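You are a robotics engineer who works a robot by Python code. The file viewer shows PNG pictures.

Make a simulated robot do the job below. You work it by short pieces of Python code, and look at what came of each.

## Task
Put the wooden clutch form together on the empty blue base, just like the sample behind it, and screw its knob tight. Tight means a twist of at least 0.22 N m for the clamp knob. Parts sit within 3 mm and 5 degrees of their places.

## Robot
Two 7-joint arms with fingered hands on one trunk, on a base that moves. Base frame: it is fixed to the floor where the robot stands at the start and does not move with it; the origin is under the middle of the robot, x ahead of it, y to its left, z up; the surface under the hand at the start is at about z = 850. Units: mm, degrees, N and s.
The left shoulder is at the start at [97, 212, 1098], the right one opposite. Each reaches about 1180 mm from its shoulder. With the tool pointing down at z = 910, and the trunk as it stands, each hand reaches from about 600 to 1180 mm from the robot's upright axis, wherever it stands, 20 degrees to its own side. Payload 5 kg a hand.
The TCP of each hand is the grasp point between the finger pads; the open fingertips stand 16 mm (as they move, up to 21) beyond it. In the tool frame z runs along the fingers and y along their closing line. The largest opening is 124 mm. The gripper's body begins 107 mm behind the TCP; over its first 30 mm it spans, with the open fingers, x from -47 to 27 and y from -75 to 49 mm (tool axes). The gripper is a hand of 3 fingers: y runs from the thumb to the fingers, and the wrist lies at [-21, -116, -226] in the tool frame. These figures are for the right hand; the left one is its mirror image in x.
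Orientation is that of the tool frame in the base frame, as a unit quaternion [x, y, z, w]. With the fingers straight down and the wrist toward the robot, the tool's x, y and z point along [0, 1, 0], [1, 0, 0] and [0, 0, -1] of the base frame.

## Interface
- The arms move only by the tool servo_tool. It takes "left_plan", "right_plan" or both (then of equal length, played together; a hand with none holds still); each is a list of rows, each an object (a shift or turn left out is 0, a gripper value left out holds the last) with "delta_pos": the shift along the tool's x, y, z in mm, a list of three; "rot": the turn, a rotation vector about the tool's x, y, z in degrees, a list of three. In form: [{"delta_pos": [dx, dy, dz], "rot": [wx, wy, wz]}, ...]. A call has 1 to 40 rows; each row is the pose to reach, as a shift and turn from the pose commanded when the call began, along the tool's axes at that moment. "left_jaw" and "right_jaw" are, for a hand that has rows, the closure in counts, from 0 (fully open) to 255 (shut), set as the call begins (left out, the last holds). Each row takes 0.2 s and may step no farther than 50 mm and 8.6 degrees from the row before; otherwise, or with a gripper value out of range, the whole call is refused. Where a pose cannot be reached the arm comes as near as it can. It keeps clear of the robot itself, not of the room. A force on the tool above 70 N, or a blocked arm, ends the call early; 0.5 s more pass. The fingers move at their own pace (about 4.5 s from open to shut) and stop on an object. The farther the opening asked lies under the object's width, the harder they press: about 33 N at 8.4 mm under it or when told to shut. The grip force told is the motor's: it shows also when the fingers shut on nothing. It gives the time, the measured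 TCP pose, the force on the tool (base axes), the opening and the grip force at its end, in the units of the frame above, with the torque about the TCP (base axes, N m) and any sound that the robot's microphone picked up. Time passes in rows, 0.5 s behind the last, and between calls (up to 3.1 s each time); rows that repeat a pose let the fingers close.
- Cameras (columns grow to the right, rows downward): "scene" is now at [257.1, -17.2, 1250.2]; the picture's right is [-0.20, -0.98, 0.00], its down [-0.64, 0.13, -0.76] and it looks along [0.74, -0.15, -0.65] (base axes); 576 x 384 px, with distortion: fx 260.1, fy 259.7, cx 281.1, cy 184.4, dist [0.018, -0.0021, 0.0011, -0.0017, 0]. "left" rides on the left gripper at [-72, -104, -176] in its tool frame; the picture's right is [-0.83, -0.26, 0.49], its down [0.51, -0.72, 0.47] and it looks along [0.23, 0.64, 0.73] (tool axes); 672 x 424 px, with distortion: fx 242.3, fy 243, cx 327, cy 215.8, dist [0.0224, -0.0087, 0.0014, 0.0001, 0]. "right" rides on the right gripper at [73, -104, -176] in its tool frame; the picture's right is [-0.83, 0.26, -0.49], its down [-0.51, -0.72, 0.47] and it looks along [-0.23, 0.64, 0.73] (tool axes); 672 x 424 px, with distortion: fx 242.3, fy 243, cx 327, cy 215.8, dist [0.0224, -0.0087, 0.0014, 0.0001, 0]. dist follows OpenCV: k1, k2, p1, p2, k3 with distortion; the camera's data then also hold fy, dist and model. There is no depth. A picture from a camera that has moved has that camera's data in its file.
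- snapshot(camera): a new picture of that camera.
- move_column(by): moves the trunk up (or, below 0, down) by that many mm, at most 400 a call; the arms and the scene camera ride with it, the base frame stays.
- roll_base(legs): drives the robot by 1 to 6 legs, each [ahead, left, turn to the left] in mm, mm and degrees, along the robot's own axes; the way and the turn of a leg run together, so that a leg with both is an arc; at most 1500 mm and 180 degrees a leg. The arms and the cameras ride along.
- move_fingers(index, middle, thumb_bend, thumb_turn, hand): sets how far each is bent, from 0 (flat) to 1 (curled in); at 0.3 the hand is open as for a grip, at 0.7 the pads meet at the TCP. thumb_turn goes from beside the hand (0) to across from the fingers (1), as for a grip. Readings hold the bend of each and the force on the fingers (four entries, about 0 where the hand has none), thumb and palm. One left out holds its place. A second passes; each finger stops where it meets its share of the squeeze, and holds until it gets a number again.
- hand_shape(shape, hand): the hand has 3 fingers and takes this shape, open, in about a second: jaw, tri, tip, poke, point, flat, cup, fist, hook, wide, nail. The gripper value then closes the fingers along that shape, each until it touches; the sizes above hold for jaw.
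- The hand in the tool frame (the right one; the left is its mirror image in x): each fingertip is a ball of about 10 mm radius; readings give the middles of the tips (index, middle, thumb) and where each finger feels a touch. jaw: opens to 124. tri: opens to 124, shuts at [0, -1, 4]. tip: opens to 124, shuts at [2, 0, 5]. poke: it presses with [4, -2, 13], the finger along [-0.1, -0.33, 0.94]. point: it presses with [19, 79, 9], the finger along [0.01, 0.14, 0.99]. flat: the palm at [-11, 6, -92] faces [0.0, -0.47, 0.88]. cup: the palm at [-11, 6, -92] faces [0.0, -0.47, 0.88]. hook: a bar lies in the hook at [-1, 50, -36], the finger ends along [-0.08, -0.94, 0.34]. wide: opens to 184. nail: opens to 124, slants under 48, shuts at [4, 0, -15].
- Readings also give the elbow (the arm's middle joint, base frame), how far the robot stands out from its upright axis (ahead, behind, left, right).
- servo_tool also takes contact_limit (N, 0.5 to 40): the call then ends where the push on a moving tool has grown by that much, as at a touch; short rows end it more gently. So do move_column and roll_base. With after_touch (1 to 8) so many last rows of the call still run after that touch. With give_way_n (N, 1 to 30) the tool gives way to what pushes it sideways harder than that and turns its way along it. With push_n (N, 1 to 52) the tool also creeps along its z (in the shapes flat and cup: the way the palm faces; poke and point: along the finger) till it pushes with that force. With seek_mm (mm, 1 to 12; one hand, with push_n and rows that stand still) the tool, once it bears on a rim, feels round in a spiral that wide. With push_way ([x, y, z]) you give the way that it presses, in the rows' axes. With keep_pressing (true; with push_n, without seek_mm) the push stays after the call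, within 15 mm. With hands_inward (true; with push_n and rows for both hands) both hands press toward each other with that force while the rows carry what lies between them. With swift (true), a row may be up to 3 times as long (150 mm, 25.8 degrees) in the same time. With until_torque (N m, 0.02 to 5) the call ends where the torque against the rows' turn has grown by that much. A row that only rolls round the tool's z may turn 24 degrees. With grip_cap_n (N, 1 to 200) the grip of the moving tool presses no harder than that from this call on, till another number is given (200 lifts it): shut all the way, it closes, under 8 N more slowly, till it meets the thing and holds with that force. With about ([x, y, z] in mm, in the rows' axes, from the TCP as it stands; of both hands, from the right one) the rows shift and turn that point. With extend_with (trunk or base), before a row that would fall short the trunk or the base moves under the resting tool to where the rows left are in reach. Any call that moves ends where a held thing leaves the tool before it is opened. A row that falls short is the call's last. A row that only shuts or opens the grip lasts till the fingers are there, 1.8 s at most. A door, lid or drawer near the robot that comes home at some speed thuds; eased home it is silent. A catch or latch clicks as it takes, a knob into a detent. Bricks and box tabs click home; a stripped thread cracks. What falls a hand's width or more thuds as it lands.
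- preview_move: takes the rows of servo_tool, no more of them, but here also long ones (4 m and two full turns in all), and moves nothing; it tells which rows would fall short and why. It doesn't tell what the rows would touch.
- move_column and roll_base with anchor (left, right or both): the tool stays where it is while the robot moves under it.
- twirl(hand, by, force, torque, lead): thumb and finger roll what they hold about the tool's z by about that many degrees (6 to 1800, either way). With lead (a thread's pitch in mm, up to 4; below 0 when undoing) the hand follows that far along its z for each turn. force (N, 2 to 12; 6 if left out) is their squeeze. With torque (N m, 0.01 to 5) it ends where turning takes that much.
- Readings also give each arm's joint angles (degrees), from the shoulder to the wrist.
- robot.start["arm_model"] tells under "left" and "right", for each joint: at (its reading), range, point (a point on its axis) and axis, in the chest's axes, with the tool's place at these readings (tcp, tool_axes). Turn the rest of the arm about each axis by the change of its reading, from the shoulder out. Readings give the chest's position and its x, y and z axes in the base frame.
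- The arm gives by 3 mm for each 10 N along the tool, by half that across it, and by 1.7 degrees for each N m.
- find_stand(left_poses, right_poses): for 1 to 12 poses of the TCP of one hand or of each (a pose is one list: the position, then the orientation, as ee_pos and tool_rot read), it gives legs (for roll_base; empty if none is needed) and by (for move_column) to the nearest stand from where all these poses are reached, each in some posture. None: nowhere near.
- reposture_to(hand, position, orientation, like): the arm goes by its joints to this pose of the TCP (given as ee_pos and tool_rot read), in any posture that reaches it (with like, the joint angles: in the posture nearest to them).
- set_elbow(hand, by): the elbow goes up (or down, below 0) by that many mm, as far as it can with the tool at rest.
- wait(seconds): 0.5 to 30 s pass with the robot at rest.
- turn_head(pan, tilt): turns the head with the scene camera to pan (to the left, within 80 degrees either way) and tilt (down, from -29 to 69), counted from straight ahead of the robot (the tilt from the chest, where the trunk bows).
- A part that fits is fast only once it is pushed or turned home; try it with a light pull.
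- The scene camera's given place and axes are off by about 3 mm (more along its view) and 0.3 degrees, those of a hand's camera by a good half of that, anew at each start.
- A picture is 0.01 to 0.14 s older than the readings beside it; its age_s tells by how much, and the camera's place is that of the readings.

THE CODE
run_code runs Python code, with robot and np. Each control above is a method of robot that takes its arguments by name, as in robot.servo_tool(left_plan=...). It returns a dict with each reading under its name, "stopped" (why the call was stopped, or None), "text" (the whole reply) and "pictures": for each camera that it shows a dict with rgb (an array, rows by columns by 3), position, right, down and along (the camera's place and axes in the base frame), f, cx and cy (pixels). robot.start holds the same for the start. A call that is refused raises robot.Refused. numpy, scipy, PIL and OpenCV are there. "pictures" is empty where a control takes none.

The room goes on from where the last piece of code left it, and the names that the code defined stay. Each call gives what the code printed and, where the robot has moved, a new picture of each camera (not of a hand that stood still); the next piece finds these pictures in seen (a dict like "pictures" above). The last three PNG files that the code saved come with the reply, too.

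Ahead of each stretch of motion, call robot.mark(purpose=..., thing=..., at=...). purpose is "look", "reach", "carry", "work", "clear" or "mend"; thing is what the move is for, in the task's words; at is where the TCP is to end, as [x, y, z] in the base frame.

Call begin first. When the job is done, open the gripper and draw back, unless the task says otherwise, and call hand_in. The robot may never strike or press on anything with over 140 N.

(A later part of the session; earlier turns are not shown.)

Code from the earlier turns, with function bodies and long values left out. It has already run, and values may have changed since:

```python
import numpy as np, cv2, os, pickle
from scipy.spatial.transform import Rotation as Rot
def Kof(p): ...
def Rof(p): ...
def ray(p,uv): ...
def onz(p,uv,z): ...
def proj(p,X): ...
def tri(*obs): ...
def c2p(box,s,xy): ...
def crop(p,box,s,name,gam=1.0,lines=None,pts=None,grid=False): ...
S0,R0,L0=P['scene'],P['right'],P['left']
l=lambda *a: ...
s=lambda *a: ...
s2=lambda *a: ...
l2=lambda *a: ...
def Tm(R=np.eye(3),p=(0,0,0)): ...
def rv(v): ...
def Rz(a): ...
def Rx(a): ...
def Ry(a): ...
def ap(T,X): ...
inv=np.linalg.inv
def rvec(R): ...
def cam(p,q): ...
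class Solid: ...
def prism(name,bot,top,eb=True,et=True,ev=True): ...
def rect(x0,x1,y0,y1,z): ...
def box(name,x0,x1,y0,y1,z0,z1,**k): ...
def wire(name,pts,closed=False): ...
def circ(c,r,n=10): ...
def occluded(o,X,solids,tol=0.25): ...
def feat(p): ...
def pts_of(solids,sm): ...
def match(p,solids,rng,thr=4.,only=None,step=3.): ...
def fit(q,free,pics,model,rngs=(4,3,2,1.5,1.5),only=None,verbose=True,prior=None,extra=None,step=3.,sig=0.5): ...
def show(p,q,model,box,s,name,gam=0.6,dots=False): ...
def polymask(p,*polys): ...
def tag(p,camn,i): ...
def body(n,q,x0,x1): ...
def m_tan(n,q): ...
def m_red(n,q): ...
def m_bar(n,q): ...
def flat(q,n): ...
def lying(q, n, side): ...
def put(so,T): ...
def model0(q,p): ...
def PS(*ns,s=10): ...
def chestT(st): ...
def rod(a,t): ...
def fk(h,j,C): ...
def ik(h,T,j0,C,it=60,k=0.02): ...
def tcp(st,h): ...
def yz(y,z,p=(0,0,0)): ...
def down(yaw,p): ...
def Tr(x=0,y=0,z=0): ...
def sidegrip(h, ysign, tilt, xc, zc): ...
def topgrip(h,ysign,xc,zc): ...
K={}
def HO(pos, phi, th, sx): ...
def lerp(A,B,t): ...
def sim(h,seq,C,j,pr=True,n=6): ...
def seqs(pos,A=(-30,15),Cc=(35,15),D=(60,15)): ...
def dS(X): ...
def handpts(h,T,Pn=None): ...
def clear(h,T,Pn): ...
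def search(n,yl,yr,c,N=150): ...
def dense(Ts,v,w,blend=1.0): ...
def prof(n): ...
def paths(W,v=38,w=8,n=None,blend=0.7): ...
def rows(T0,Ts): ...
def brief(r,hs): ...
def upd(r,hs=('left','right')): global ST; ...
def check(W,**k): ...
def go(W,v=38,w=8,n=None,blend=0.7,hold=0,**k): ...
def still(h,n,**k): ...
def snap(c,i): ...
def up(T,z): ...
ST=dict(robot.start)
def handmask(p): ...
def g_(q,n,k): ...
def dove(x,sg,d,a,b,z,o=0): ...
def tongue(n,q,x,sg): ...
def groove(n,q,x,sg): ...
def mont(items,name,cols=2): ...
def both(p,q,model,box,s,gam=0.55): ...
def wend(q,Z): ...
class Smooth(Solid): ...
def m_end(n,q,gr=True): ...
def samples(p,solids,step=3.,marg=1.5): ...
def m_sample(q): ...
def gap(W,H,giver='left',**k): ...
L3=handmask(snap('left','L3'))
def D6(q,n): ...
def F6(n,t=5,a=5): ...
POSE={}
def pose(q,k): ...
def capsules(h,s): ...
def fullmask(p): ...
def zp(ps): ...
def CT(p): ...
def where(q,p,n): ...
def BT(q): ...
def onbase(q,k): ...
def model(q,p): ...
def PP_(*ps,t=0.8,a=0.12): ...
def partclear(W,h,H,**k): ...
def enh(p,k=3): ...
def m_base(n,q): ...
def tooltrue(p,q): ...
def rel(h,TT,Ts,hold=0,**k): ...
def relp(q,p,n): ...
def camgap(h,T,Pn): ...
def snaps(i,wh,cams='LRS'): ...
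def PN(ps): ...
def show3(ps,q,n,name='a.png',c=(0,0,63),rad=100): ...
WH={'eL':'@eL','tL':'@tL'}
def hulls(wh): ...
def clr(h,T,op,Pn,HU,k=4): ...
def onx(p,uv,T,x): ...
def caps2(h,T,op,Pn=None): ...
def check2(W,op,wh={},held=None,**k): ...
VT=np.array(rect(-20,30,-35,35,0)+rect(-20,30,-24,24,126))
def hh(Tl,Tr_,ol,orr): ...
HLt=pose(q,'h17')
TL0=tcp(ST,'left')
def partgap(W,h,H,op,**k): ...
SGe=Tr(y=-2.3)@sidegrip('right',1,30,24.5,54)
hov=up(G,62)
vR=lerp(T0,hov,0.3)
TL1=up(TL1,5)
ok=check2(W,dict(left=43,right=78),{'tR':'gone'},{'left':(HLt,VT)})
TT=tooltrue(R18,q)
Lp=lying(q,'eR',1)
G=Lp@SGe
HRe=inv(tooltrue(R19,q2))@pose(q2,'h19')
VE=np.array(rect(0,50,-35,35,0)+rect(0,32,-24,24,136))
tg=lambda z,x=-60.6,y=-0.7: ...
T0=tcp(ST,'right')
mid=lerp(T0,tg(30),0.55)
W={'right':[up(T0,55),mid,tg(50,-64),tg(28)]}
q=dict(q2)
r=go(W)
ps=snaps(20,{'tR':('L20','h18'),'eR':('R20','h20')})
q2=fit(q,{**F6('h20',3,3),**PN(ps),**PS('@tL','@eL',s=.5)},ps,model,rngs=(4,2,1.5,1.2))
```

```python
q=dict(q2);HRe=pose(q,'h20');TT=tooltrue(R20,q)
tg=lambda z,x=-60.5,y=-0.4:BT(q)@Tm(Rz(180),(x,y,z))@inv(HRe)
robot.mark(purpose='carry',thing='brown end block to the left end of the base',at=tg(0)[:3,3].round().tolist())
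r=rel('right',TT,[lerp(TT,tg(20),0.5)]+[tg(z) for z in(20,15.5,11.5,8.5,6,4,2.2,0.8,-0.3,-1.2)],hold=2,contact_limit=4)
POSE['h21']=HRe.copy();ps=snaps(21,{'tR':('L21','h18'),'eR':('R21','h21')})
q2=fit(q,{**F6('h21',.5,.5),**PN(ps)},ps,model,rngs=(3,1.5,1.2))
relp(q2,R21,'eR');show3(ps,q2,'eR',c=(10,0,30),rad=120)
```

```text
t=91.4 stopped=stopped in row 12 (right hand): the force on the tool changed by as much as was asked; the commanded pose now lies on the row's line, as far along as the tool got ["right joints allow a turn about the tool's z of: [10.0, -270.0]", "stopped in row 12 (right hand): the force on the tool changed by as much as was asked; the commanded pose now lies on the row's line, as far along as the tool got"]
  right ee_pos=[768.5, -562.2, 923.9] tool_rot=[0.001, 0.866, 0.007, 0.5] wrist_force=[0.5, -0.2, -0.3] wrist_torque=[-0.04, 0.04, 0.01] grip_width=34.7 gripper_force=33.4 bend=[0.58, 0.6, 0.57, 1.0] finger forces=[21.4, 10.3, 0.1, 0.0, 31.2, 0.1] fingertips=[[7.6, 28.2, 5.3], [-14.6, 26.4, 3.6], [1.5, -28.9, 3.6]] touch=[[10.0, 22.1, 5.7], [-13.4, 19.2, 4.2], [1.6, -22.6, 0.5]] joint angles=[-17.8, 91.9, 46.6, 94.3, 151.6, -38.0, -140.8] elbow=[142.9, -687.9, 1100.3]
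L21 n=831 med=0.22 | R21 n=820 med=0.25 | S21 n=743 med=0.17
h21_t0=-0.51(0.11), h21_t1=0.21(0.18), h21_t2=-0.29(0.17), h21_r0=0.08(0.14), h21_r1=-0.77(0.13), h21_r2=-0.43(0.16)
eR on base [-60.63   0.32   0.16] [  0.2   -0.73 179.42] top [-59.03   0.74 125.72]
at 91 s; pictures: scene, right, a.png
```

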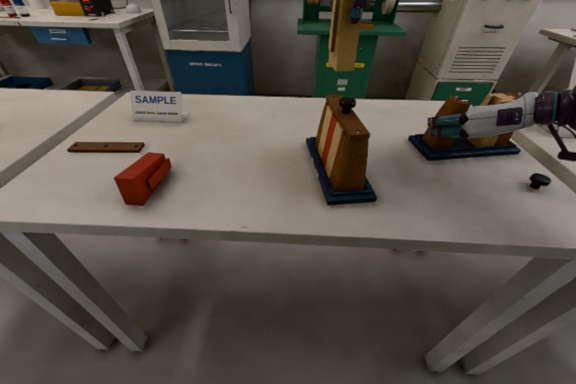

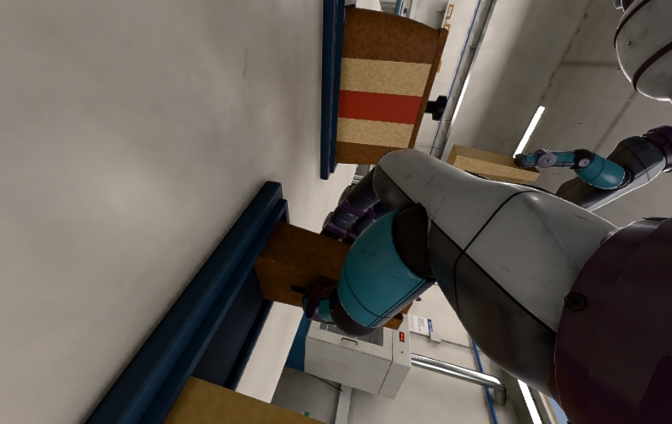

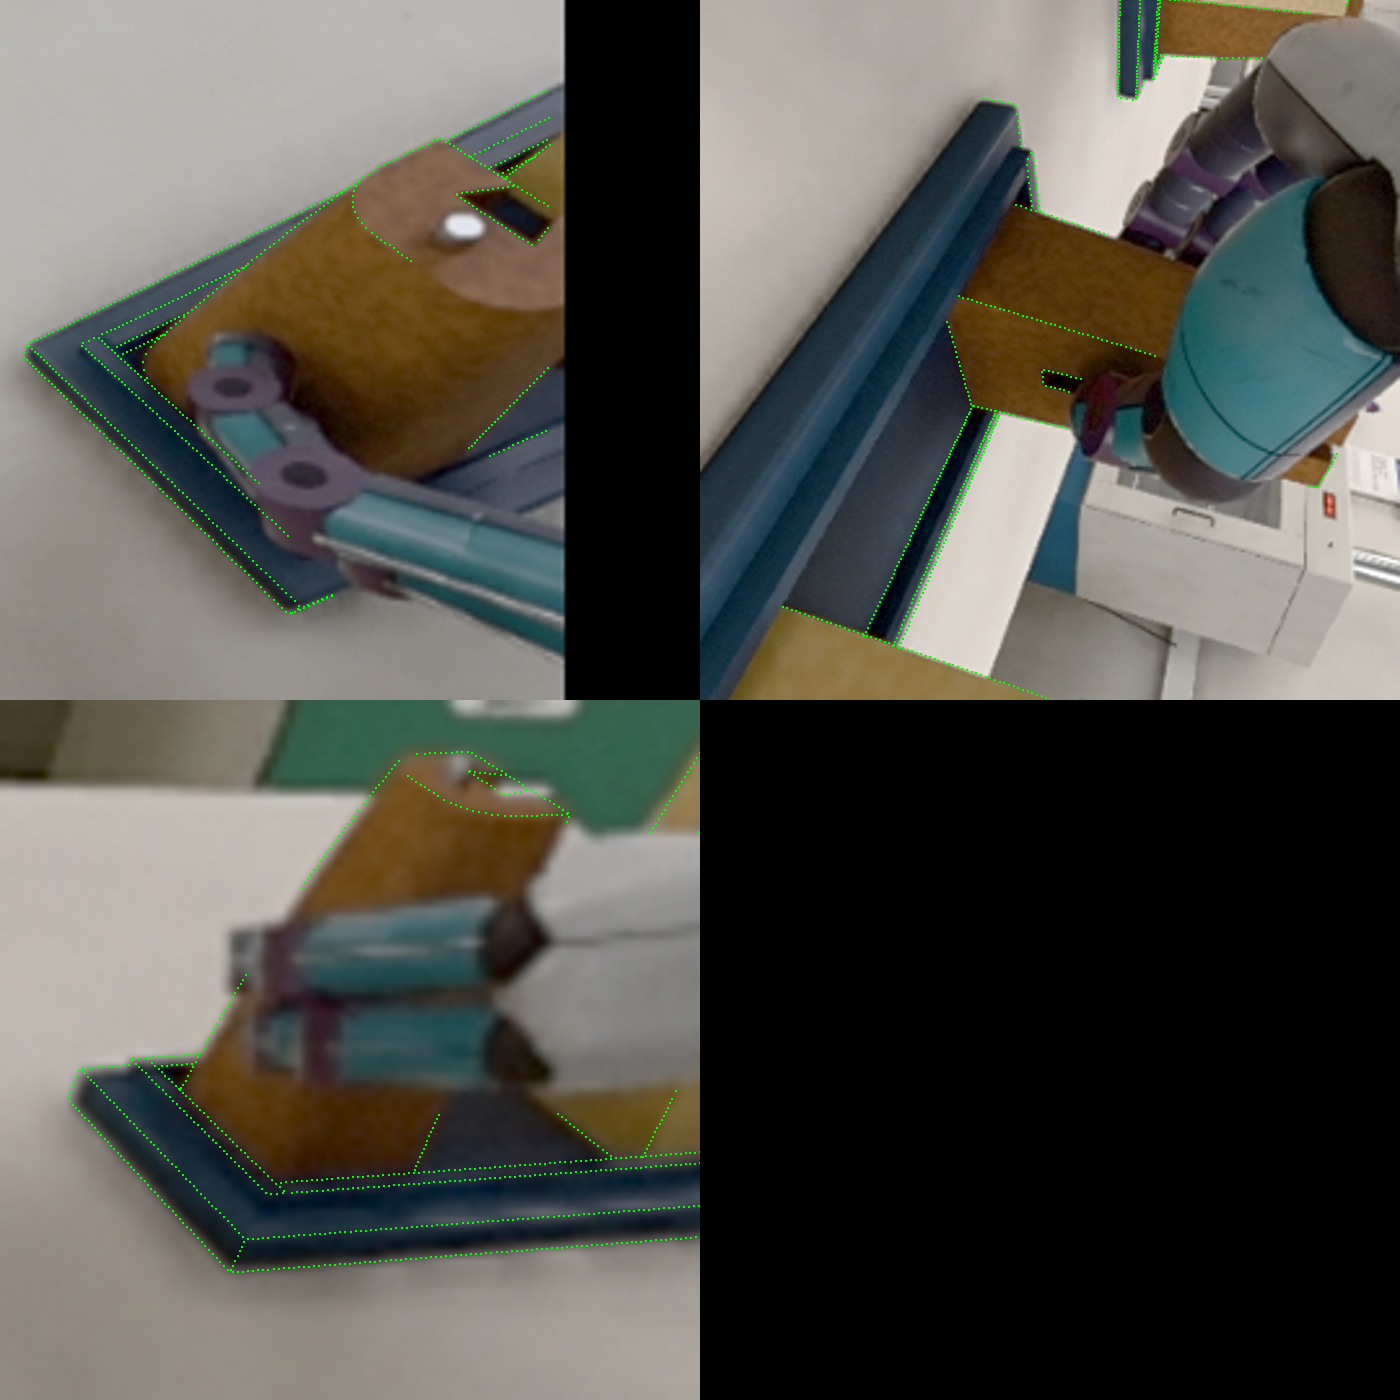

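```python
q=dict(q2);q.update({'@eR_x':-60.6,'@eR_y':0.3,'@eR_a':179.6});WH['eR']='@eR'
C=chestT(ST);jL=np.array(ST['left_joint angles']);jR=np.array([6,110,22,78,108,-50,0.])
HU=hulls({'tR':'gone'})
KK=[('L tan hi','left',BT(q)@Tm(Rz(180),(-34,0,105))@inv(HLt)),('L tan','left',BT(q)@Tm(Rz(180),(-40,0,0))@inv(HLt)),('L barp','left',down(-5,(767,-645,1003))),
('L bar','left',down(-12,(954,322,865))),('L red-','left',lying(q,'rd',1)@sidegrip('left',-1,0,0,60)),('L red+','left',lying(q,'rd',1)@sidegrip('left',1,0,0,60)),
('R key','right',K['R key'][1]),('R knob','right',down(0,(578,-670,875)))]
for stand in[(0,-200,0),(-20,-250,0),(-20,-300,0),(0,-180,-8),(-20,-230,-6),(-20,-280,-5),(0,-150,-14)]:
    Cs=Tm(Rz(stand[2]),(*stand[:2],0))@C;o=[]
    for k,h,T in KK:
        j,e,mg,Pn=ik(h,T,jL if h=='left' else jR,Cs);o.append('%s e%.0f m%.0f j6%.0f c%.0f'%(k,e,mg,j[5],camgap(h,T,Pn)))
    print(stand,' | '.join(o))
```

```text
(0, -200, 0) L tan hi e0 m5 j6-87 c61 | L tan e0 m7 j6-84 c55 | L barp e0 m2 j6-84 c57 | L bar e0 m53 j6-58 c67 | L red- e0 m15 j6-100 c-53 | L red+ e0 m8 j6-107 c65 | R key e0 m30 j6-48 c69 | R knob e0 m15 j6-75 c76
(-20, -250, 0) L tan hi e0 m11 j6-87 c61 | L tan e0 m13 j6-84 c55 | L barp e0 m8 j6-85 c57 | L bar e0 m47 j6-59 c64 | L red- e0 m11 j6-104 c-53 | L red+ e0 m10 j6-105 c63 | R key e0 m26 j6-50 c66 | R knob e0 m13 j6-69 c73
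(-20, -300, 0) L tan hi e0 m18 j6-88 c61 | L tan e0 m20 j6-84 c54 | L barp e0 m15 j6-85 c56 | L bar e0 m36 j6-61 c59 | L red- e0 m8 j6-107 c-47 | L red+ e0 m12 j6-103 c61 | R key e0 m23 j6-52 c61 | R knob e0 m10 j6-55 c60
(0, -180, -8) L tan hi e0 m13 j6-89 c60 | L tan e0 m16 j6-86 c53 | L barp e0 m10 j6-87 c55 | L bar e0 m55 j6-56 c69 | L red- e0 m17 j6-98 c-51 | L red+ e0 m5 j6-110 c68 | R key e0 m22 j6-47 c70 | R knob e0 m19 j6-46 c71
(-20, -230, -6) L tan hi e0 m17 j6-88 c60 | L tan e0 m19 j6-85 c54 | L barp e0 m14 j6-86 c56 | L bar e0 m54 j6-58 c66 | L red- e0 m13 j6-102 c-53 | L red+ e0 m8 j6-107 c65 | R key e0 m21 j6-49 c68 | R knob e0 m17 j6-46 c66
(-20, -280, -5) L tan hi e0 m22 j6-89 c60 | L tan e0 m24 j6-86 c54 | L barp e0 m19 j6-87 c55 | L bar e0 m45 j6-59 c62 | L red- e0 m10 j6-105 c-50 | L red+ e0 m9 j6-106 c63 | R key e0 m19 j6-51 c63 | R knob e0 m13 j6-48 c59
(0, -150, -14) L tan hi e0 m17 j6-90 c60 | L tan e0 m20 j6-87 c53 | L barp e0 m15 j6-88 c55 | L bar e0 m55 j6-55 c71 | L red- e0 m20 j6-95 c-46 | L red+ e0 m2 j6-113 c70 | R key e0 m17 j6-47 c73 | R knob e0 m24 j6-39 c72
at 91 s; pictures: none, as the robot has not moved
```

```python
T0=tcp(ST,'right');Tw=down(15,(640,-500,1020))
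W={'right':[T0@Tr(z=-80),Tw]}
print('board',onz(cam(L3,q),[(365.5,185.5),(394,180)],850),onz(cam(S0,q),[(558,136)],850))
if check2(W,70,{'tR':'gone'}):
    partgap(W,'left',HLt,70)
    robot.mark(purpose='clear',thing='brown end block',at=Tw[:3,3].round().tolist())
    r=still('right',1,right_jaw=105)
    if r['right_grip_width']>65 and max(r['right_finger forces'])<1: r=go(W)
    ps=snaps(22,{'tR':('L22','h18')})
    q2=fit(q,{**PN(ps),**PS('@tL','@eL','@eR',s=1),**PS('B',s=.5)},ps,model,rngs=(3,1.5,1.2))
    show3(ps,q2,'eR',c=(-40,0,60),rad=150)
```

```text
board [[  749.54  -987.35   850.  ]
 [  649.   -1407.99   850.  ]] [[ 757.55 -965.03  850.  ]]
rows 15 ['every row is in reach']
  right margin 17 camgap 58 [ -8.  91.  62. 112.  92. -70.   9.] [(('eR', 'fing'), 11), (('eR', 'thumb'), 16), (('tL', 'thumb'), 28), (('B_', 'fing'), 39), (('kn', 'cam'), 48), (('eL', 'wrist'), 60)]
[(224, 291), (228, 289), (228, 285), (223, 276), (217, 267), (211, 259), (207, 253), (203, 248), (198, 244), (194, 238), (191, 232), (190, 227), (190, 224), (190, 221), (191, 218)]
t=93.0 stopped=None ["right joints allow a turn about the tool's z of: [10.0, -270.0]"]
  right ee_pos=[768.7, -562.4, 923.5] tool_rot=[0.002, 0.866, 0.008, 0.5] wrist_force=[0.5, -0.5, 0.5] mean force=[-0.12, 0.2, 0.3] wrist_torque=[0.0, -0.01, 0.0] grip_width=71.2 gripper_force=0.1 bend=[0.47, 0.47, 0.48, 1.0] finger forces=[0.0, 0.1, 0.0, 0.0, 0.0, 0.1] fingertips=[[8.2, 46.0, 4.6], [-14.4, 45.6, 4.8], [-0.1, -46.6, 4.2]] joint angles=[-17.8, 91.9, 46.6, 94.3, 151.8, -38.0, -140.9] elbow=[142.9, -687.9, 1100.3]
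t=96.5 stopped=None ["right joints allow a turn about the tool's z of: [180.0, -170.0]"]
  right ee_pos=[641.8, -499.3, 1018.7] tool_rot=[0.608, 0.794, -0.001, 0.001] wrist_force=[0.2, -0.6, -0.1] wrist_torque=[-0.01, 0.0, -0.02] grip_width=71.4 gripper_force=0.2 bend=[0.47, 0.47, 0.48, 1.0] finger forces=[0.0, 0.1, 0.0, 0.0, 0.0, 0.0] fingertips=[[8.2, 46.0, 4.6], [-14.4, 45.6, 4.8], [-0.1, -46.6, 4.2]] joint angles=[-14.4, 90.7, 68.2, 112.6, 91.5, -70.1, 9.3] elbow=[135.6, -689.7, 1114.9]
L22 n=951 med=0.24 | R22 n=1015 med=0.15 | S22 n=802 med=0.17
@tL_x=40.64(0.45), @tL_y=-1.22(0.47), @tL_a=-0.50(0.52), @eL_x=60.90(0.61), @eL_y=-0.53(0.65), @eL_a=0.73(0.41), @eR_x=-59.42(0.17), @eR_y=0.44(0.20), @eR_a=179.60(0.60), B_x=767.64(0.16), B_y=-645.68(0.14), B_a=-94.75(0.05)
at 96 s; pictures: scene, right, a.png
```

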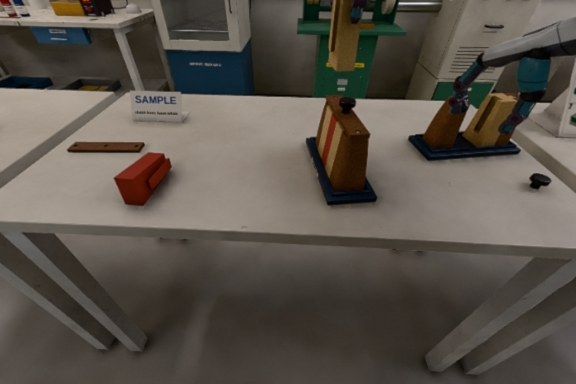

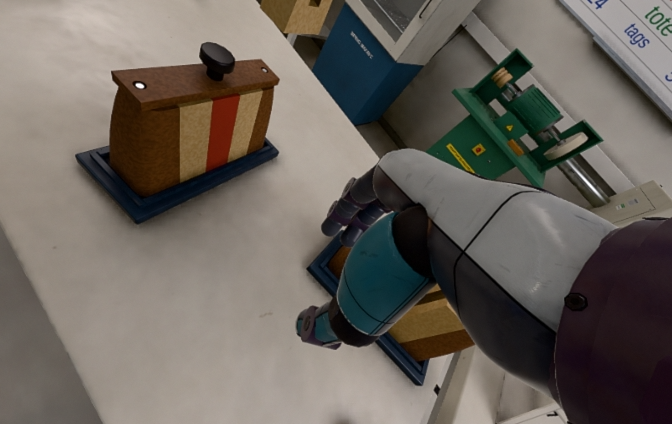

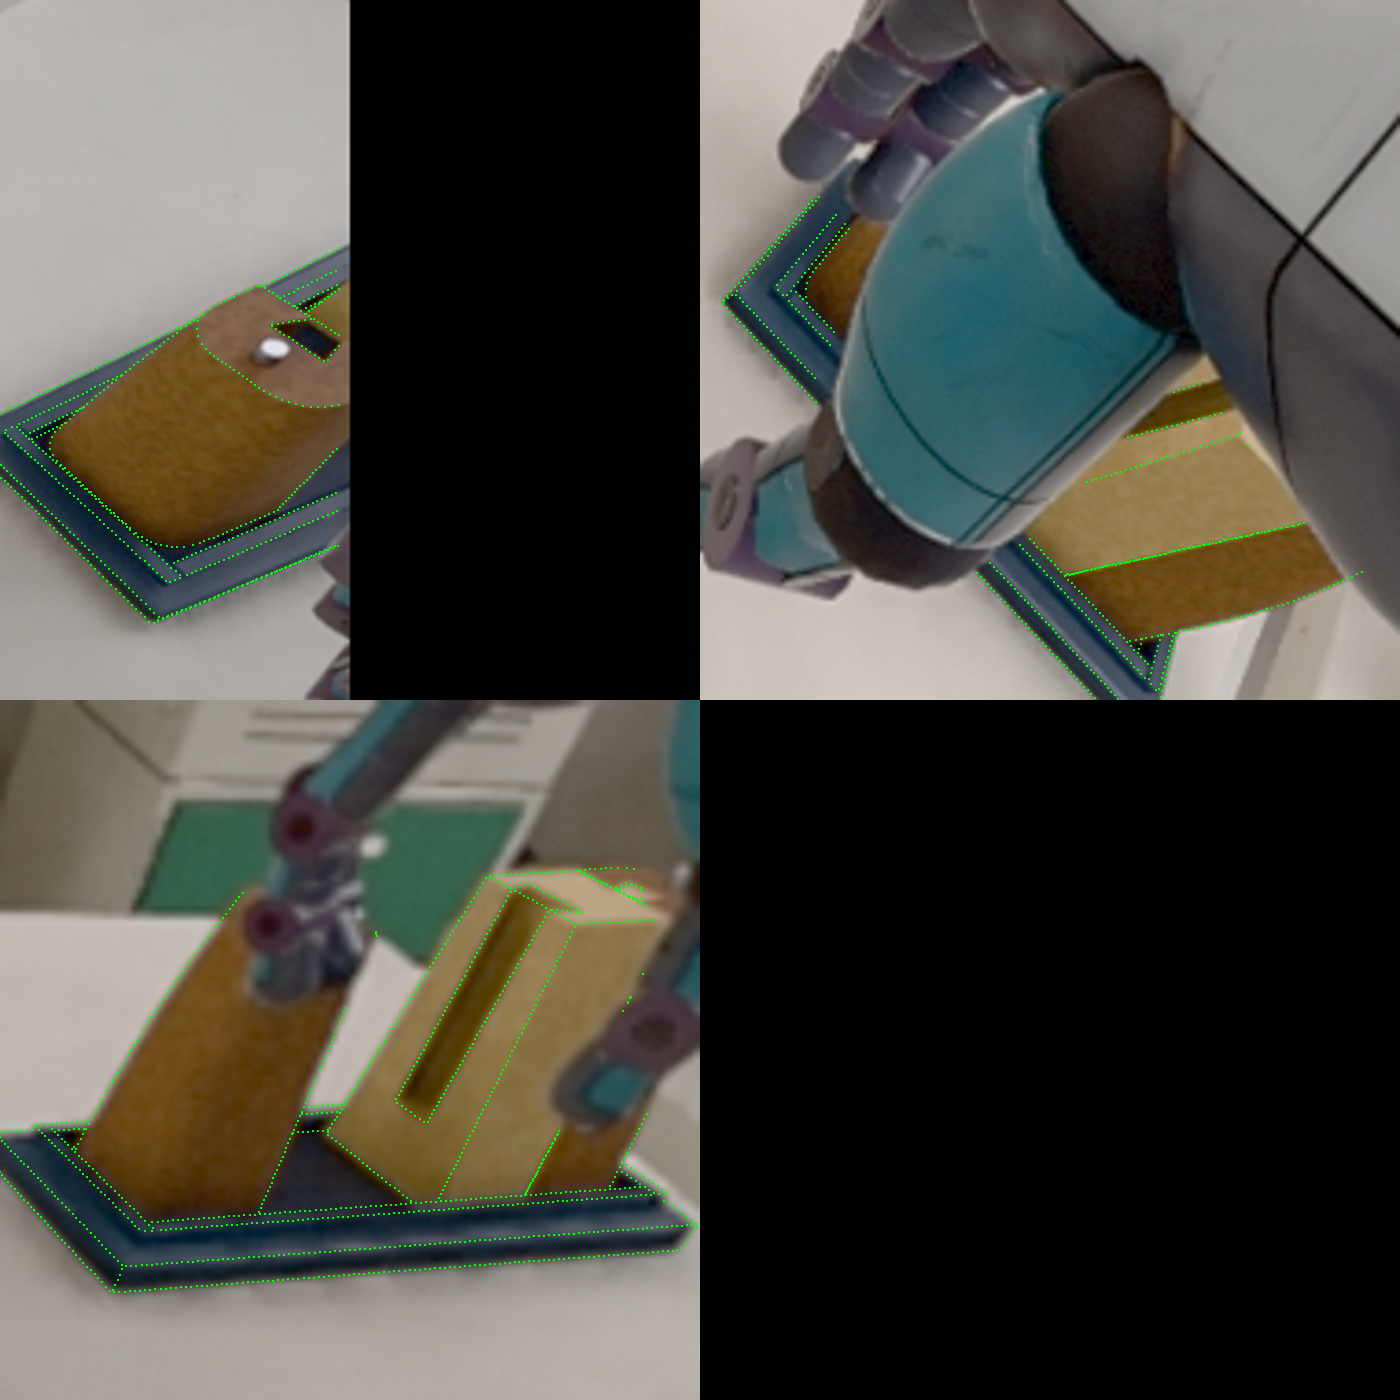

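```python
q=dict(q2)
robot.mark(purpose='carry',thing='tan block into the left end block',at=(BT(q)@Tm(Rz(180),(-40,0,0))@inv(HLt))[:3,3].round().tolist())
r=upd(robot.roll_base(legs=[[-10,-250,-4]]));print(r['robot x, y, heading'],r['chest position'])
POSE['h23']=pose(q,'h18');ps=snaps(23,{'tR':('L23','h23')})
q2=fit(q,{**PP_(*ps),**F6('h23',1,1),**PS('@tL','@eL','@eR',s=1)},ps,model,rngs=(4,2,1.5,1.2),verbose=2)
relp(q2,L23,'tR');show3(ps,q2,'eR',c=(-40,0,100),rad=170)
```

```text
t=99.7 stopped=None []
  left ee_pos=[795.1, -590.3, 1170.8] tool_rot=[0.767, 0.642, -0.003, -0.001] wrist_force=[0.1, 0.0, -1.4] wrist_torque=[-0.01, -0.02, -0.02] grip_width=41.7 gripper_force=32.6 bend=[0.56, 0.56, 0.57, 1.0] finger forces=[20.2, 11.4, 0.0, 0.0, 31.7, 0.1] fingertips=[[-7.8, 31.0, 4.4], [16.6, 32.5, 4.7], [0.4, -34.7, 3.5]] touch=[[-8.3, 25.9, 6.3], [16.2, 25.2, 5.5], [0.3, -28.7, 4.1]] joint angles=[151.0, -5.1, -90.1, 59.2, 81.5, -81.8, 60.0] elbow=[512.6, -149.6, 1301.6]
  right ee_pos=[582.1, -792.0, 1018.3] tool_rot=[0.637, 0.771, -0.002, 0.002] wrist_force=[-0.7, -0.1, -0.4] wrist_torque=[0.02, 0.0, 0.0] grip_width=71.4 gripper_force=0.0 bend=[0.47, 0.47, 0.48, 1.0] finger forces=[0.1, 0.0, 0.0, 0.0, 0.0, 0.0] fingertips=[[8.2, 46.0, 4.6], [-14.4, 45.6, 4.8], [-0.1, -46.6, 4.2]] joint angles=[-14.3, 90.6, 68.2, 112.6, 91.5, -70.1, 9.2] elbow=[60.3, -942.2, 1113.6]
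[-17.1, -243.5, -4.1] [61.5, -249.8, 1110.5]
L23 n=892 med=0.17 | R23 n=908 med=0.17 | S23 n=758 med=0.20
L23_p0=1.50(0.32), L23_p1=-1.44(0.35), L23_p2=0.35(0.24), L23_p3=0.00(0.04), L23_p4=0.06(0.03), L23_p5=-0.00(0.02), R23_p0=1.45(0.31), R23_p1=0.47(0.30), R23_p2=0.21(0.30), R23_p3=-0.04(0.04), R23_p4=0.09(0.04), R23_p5=0.03(0.02), S23_p0=0.11(0.38), S23_p1=0.04(0.58), S23_p2=0.66(0.29), S23_p3=0.01(0.05), S23_p4=0.04(0.03), S23_p5=-0.01(0.02), h23_t0=0.03(0.09), h23_t1=0.29(0.15), h23_t2=0.65(0.23), h23_r0=-0.04(0.11), h23_r1=-0.05(0.08), h23_r2=-0.54(0.13), @tL_x=40.38(0.16), @tL_y=-0.96(0.17), @tL_a=-0.00(0.27), @eL_x=60.44(0.16), @eL_y=-0.65(0.19), @eL_a=0.15(0.28), @eR_x=-60.01(0.14), @eR_y=0.54(0.18), @eR_a=179.84(0.28)
tR on base [-60.63  22.56 203.12] [ -0.04   0.58 174.18] top [-61.91  22.61 328.68]
at 100 s; pictures: scene, right, left, a.png
```

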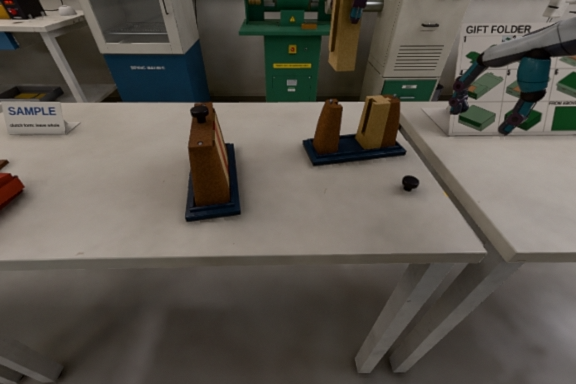

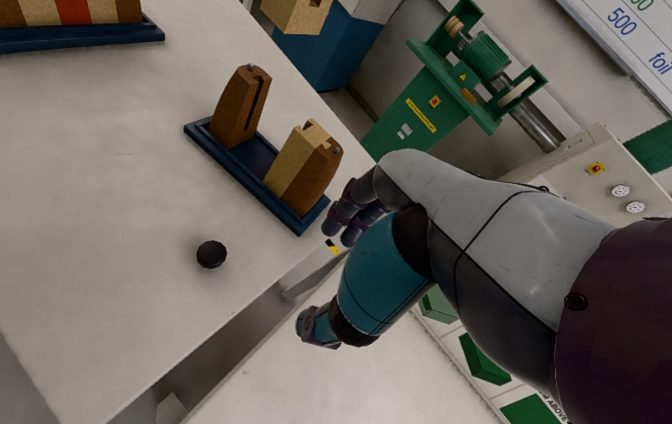

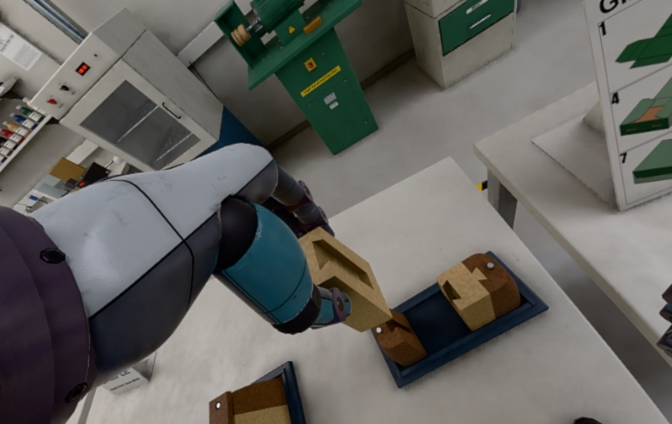

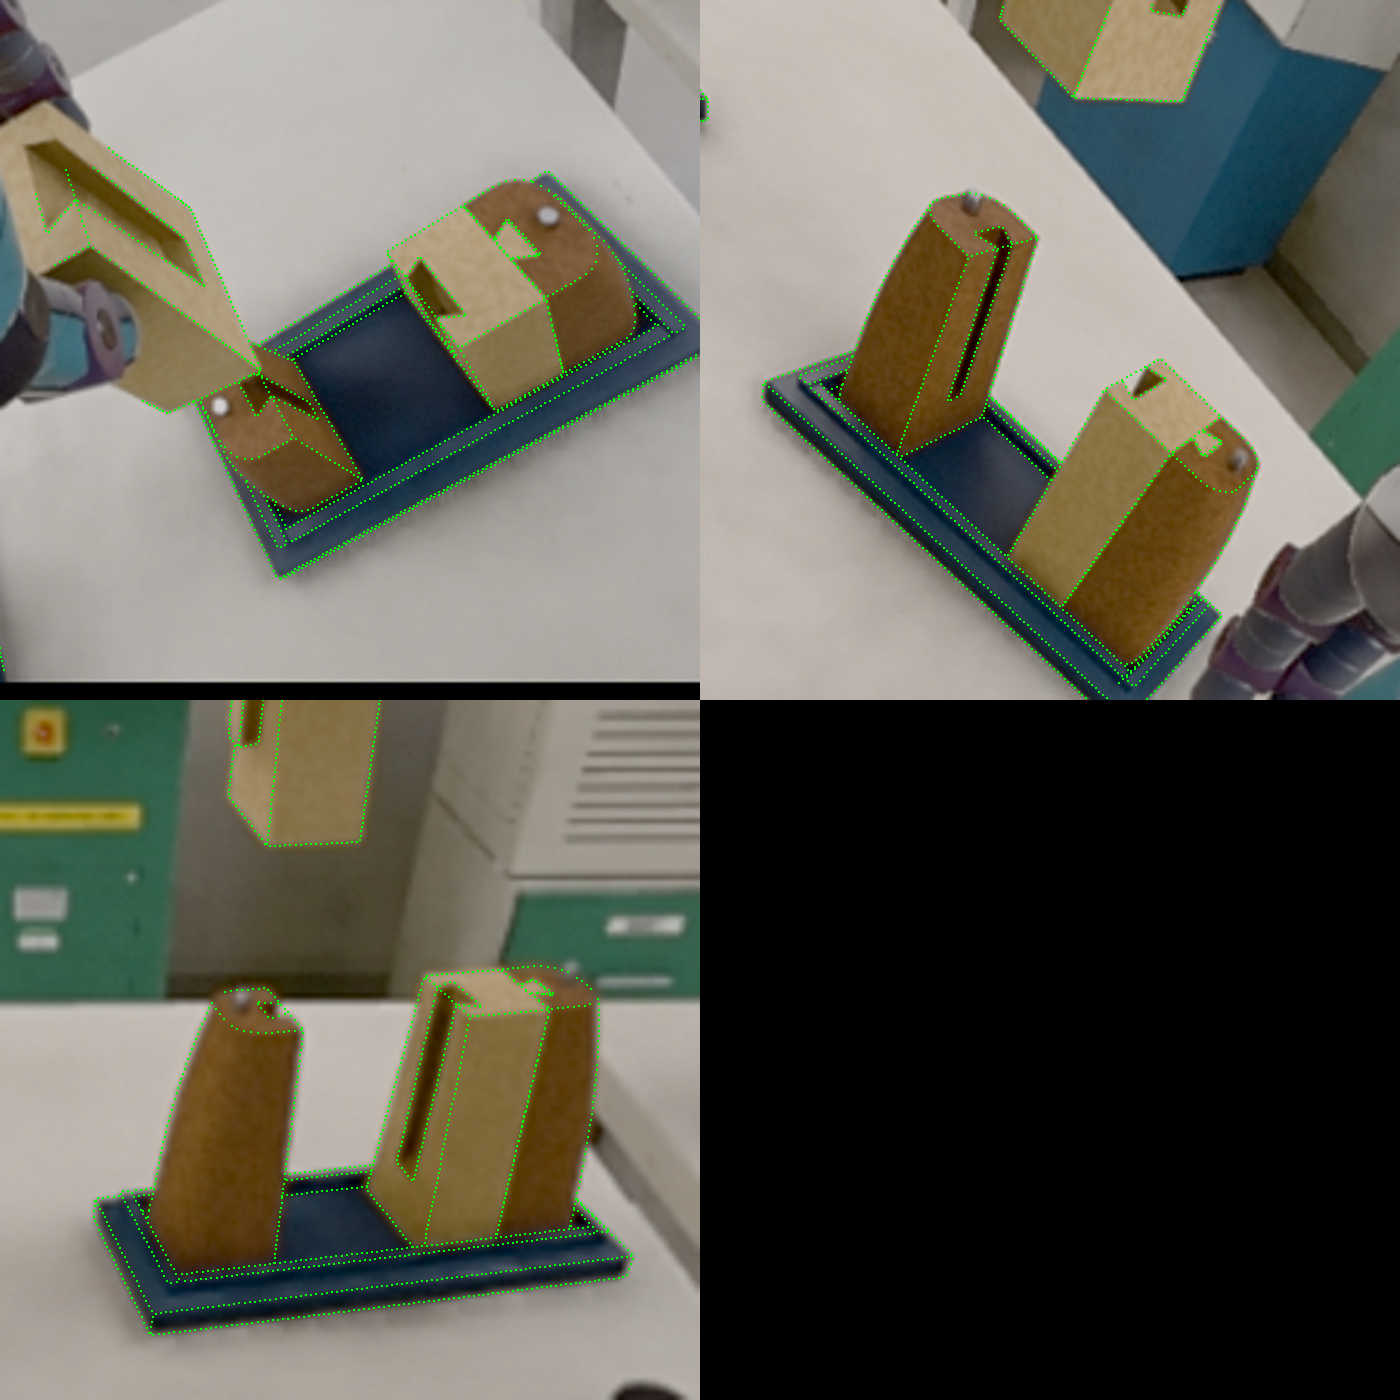

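```python
q=dict(q2);HLt=pose(q,'h23');TT=tooltrue(L23,q)
tg=lambda z,x,y=0.5,a=180:BT(q)@Tm(Rz(a),(x,y,z))@inv(HLt)
def relpath(TT,Ts,v=20,w=6,blend=0.7):
    Z,s=dense([TT]+Ts,v,w,blend);k=1
    while prof(k)[1]<s[-1]:k+=1
    z=np.array([np.interp(prof(k)[0]*s[-1],s,Z[:,i]) for i in range(7)]).T
    return [Tm(Rot.from_quat(a[3:]).as_matrix(),a[:3]) for a in z]
Ts=relpath(TT,[tg(145,-32),tg(108,-34)])+[tg(103,-35.5),tg(100.5,-36.8),tg(100,-37.2)]
print(robot.preview_move(left_plan=rows(TT,Ts+[tg(0,-40)]))['text'])
r=rel('left',TT,Ts)
ps=snaps(24,{'tR':('L24','h23')});PS2=[L23,R23,S23]+ps
q2=fit(q,{**PP_(*PS2),**F6('h23',1,1),**PS('@tL','@eL','@eR',s=1)},PS2,model,rngs=(3,2,1.5,1.2),prior=zp(PS2))
relp(q2,L24,'tR');relp(q2,L24,'eR');show3(ps,q2,'tR',c=(20,0,10),rad=130)
```

```text
every row is in reach
left fingertips at the last pose, as now bent (base frame): [[802.0, -620.0, 963.0], [805.0, -596.0, 963.0], [737.0, -607.0, 964.0]]
t=101.8 stopped=None ["left joints allow a turn about the tool's z of: [110.0, -50.0]"]
  left ee_pos=[771.6, -612.3, 1069.2] tool_rot=[0.736, 0.677, 0.001, -0.002] wrist_force=[-0.1, 0.0, -1.4] wrist_torque=[-0.01, -0.03, -0.01] grip_width=41.7 gripper_force=33.5 bend=[0.56, 0.56, 0.57, 1.0] finger forces=[20.3, 11.5, 0.0, 0.0, 31.9, 0.0] fingertips=[[-7.8, 31.0, 4.4], [16.6, 32.5, 4.7], [0.4, -34.7, 3.5]] touch=[[-8.4, 24.6, 6.4], [16.5, 25.6, 5.5], [0.1, -28.4, 4.5]] joint angles=[144.5, -6.0, -91.4, 67.0, 73.3, -83.5, 73.8] elbow=[529.9, -157.1, 1254.3]
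L23 n=892 med=0.17 | R23 n=907 med=0.17 | S23 n=758 med=0.21 | L24 n=972 med=0.18 | R24 n=929 med=0.19 | S24 n=761 med=0.21
h23_t0=0.01(0.07), h23_t1=0.40(0.11), h23_t2=0.69(0.18), h23_r0=0.03(0.08), h23_r1=-0.07(0.06), h23_r2=-0.51(0.09), @tL_x=40.29(0.10), @tL_y=-0.93(0.11), @tL_a=-0.03(0.17), @eL_x=60.34(0.10), @eL_y=-0.64(0.13), @eL_a=0.12(0.19), @eR_x=-60.11(0.11), @eR_y=0.55(0.15), @eR_a=179.86(0.24)
tR on base [-37.45   0.73 100.59] [ -0.11   0.15 179.73] top [-37.77   0.48 226.16]
eR on base [-60.11   0.55   0.  ] [  0.     0.   179.86] top [-60.11   0.55 125.57]
at 102 s; pictures: scene, left, a.png
```

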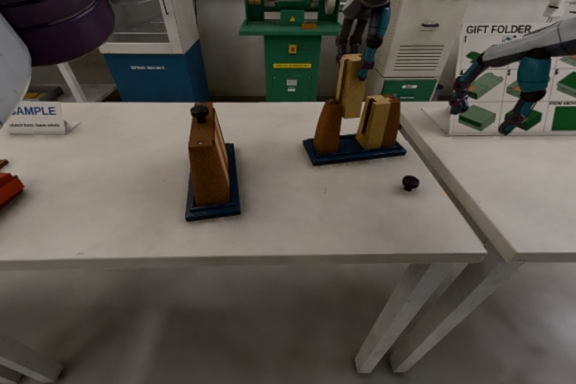

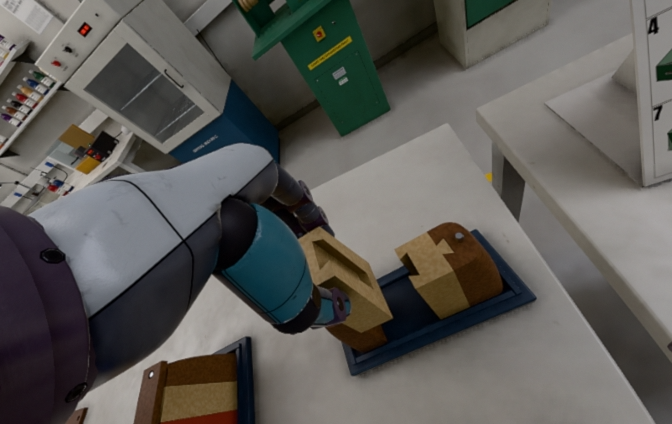

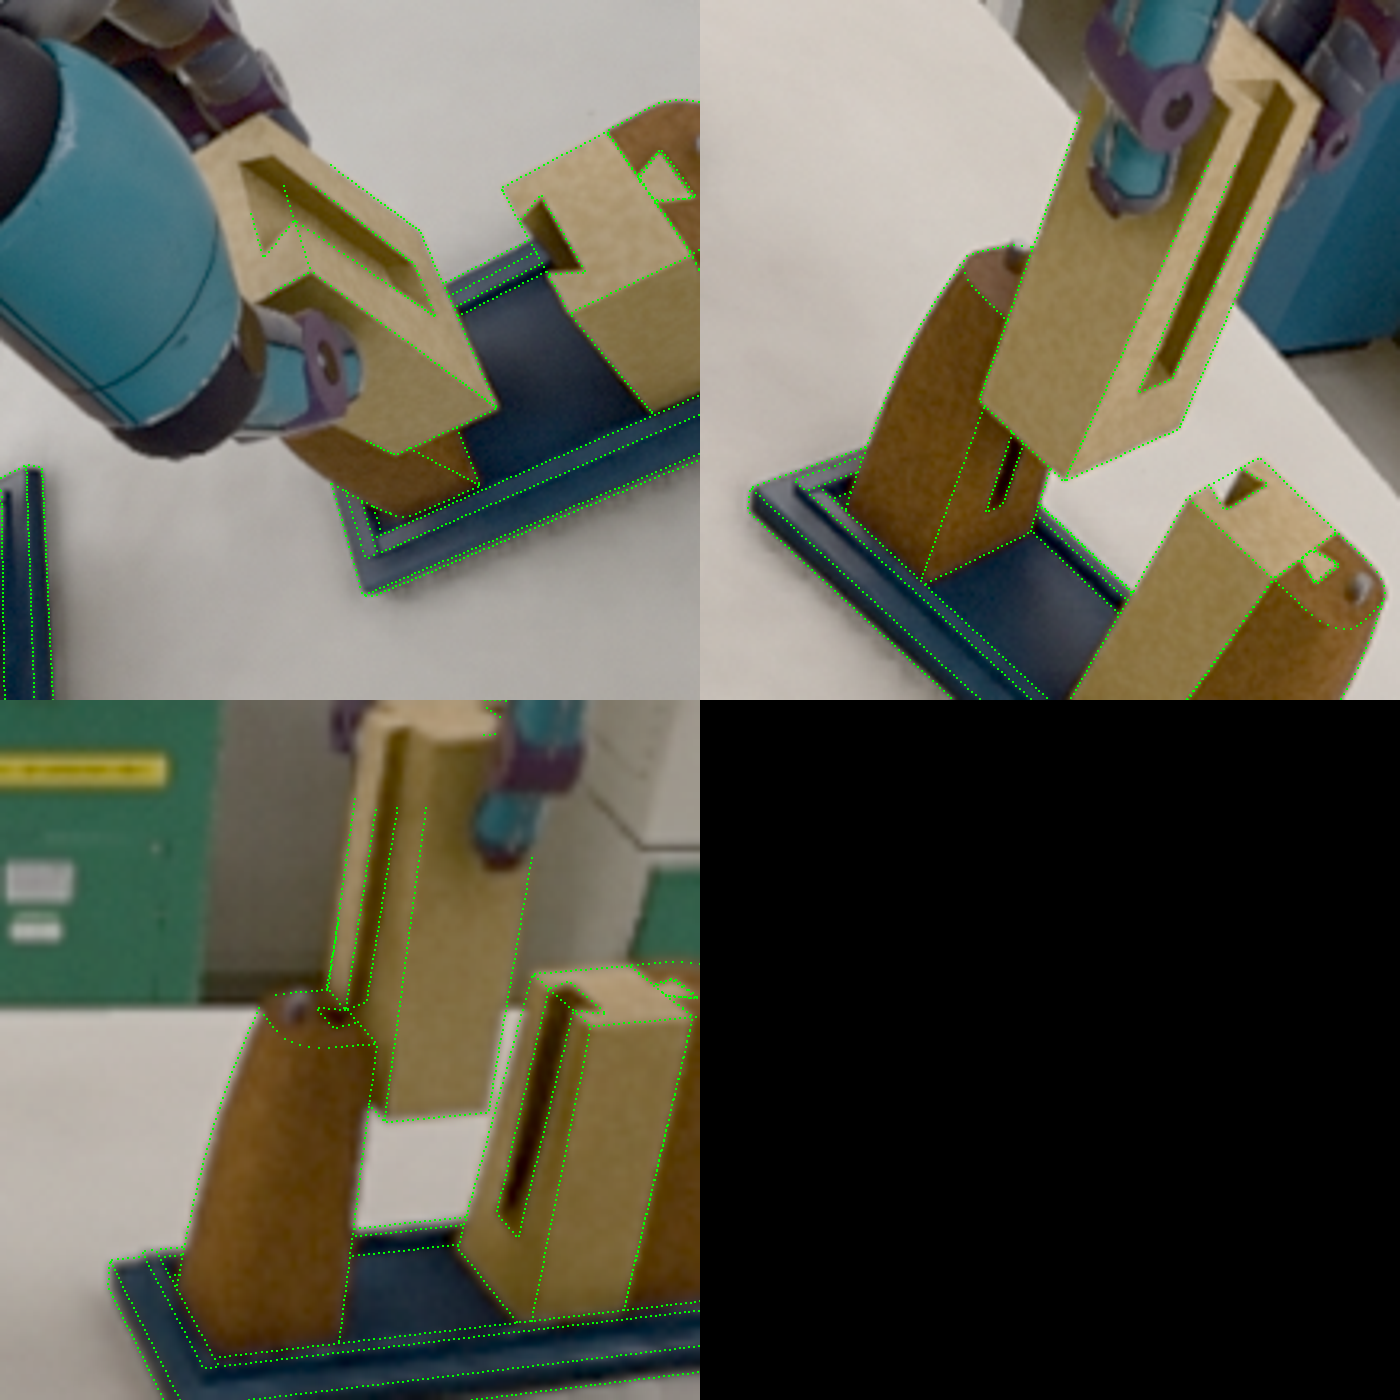

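```python
q=dict(q2);HLt=pose(q,'h23');TT=tooltrue(L24,q)
Ts=[tg(98.5,-39.0,0.6),tg(96.8,-40.1,0.52),tg(95.8,-40.2,0.52)]+[tg(z,-40.2,0.52) for z in[95,94.2,93.3,92.3,91,89,86]]
Ts+=[tg(z,np.interp(z,[8,30],[-40.35,-40.2]),np.interp(z,[8,30],[-0.7,0.52])) for z in list(np.linspace(81,11,15))+[7,4,2,0.5,-0.7,-1.6]]
robot.mark(purpose='carry',thing='tan block into the left end block',at=Ts[-1][:3,3].round().tolist())
r=rel('left',TT,Ts,hold=2,contact_limit=4)
POSE['h25']=HLt.copy();ps=snaps(25,{'tR':('L25','h25'),'eR':'@e25'})
for k in 'xya': q['@e25_'+k]=q['@eR_'+k]
q2=fit(q,{**F6('h25',.5,.5),**PP_(*ps),**PS('@e25',s=1)},ps,model,rngs=(3,1.5,1.2))
relp(q2,L25,'tR');relp(q2,L25,'eR');show3(ps,q2,'tR',c=(0,0,60),rad=130)
```

```text
t=107.9 stopped=stopped in row 28 (left hand): the force on the tool changed by as much as was asked; the commanded pose now lies on the row's line, as far along as the tool got ["left joints allow a turn about the tool's z of: [120.0, -50.0]", "stopped in row 28 (left hand): the force on the tool changed by as much as was asked; the commanded pose now lies on the row's line, as far along as the tool got"]
  left ee_pos=[770.6, -609.2, 975.2] tool_rot=[0.733, 0.68, 0.0, -0.003] wrist_force=[2.2, -0.6, -1.3] wrist_torque=[-0.06, -0.17, -0.01] grip_width=41.4 gripper_force=33.3 bend=[0.56, 0.56, 0.57, 1.0] finger forces=[21.1, 12.0, 0.1, 0.0, 31.1, 0.0] fingertips=[[-7.8, 31.0, 4.4], [16.6, 32.5, 4.7], [0.4, -34.7, 3.5]] touch=[[-7.7, 24.9, 6.0], [15.7, 25.0, 6.1], [-0.6, -27.9, 4.1]] joint angles=[136.8, -4.8, -92.2, 71.7, 65.7, -82.6, 78.6] elbow=[552.3, -151.3, 1189.6]
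L25 n=982 med=0.20 | R25 n=824 med=0.18 | S25 n=646 med=0.22
h25_t0=-0.23(0.12), h25_t1=-0.08(0.20), h25_t2=-0.12(0.34), h25_r0=-0.31(0.15), h25_r1=0.49(0.08), h25_r2=-0.10(0.17), @e25_x=-60.60(0.25), @e25_y=-0.79(0.30), @e25_a=179.61(0.37)
tR on base [-39.43  -1.49   6.71] [  -0.22    0.49 -179.87] top [-40.49  -1.97 132.27]
eR on base [-60.6   -0.79   0.  ] [  0.     0.   179.61] top [-60.6   -0.79 125.57]
at 108 s; pictures: scene, left, a.png
```

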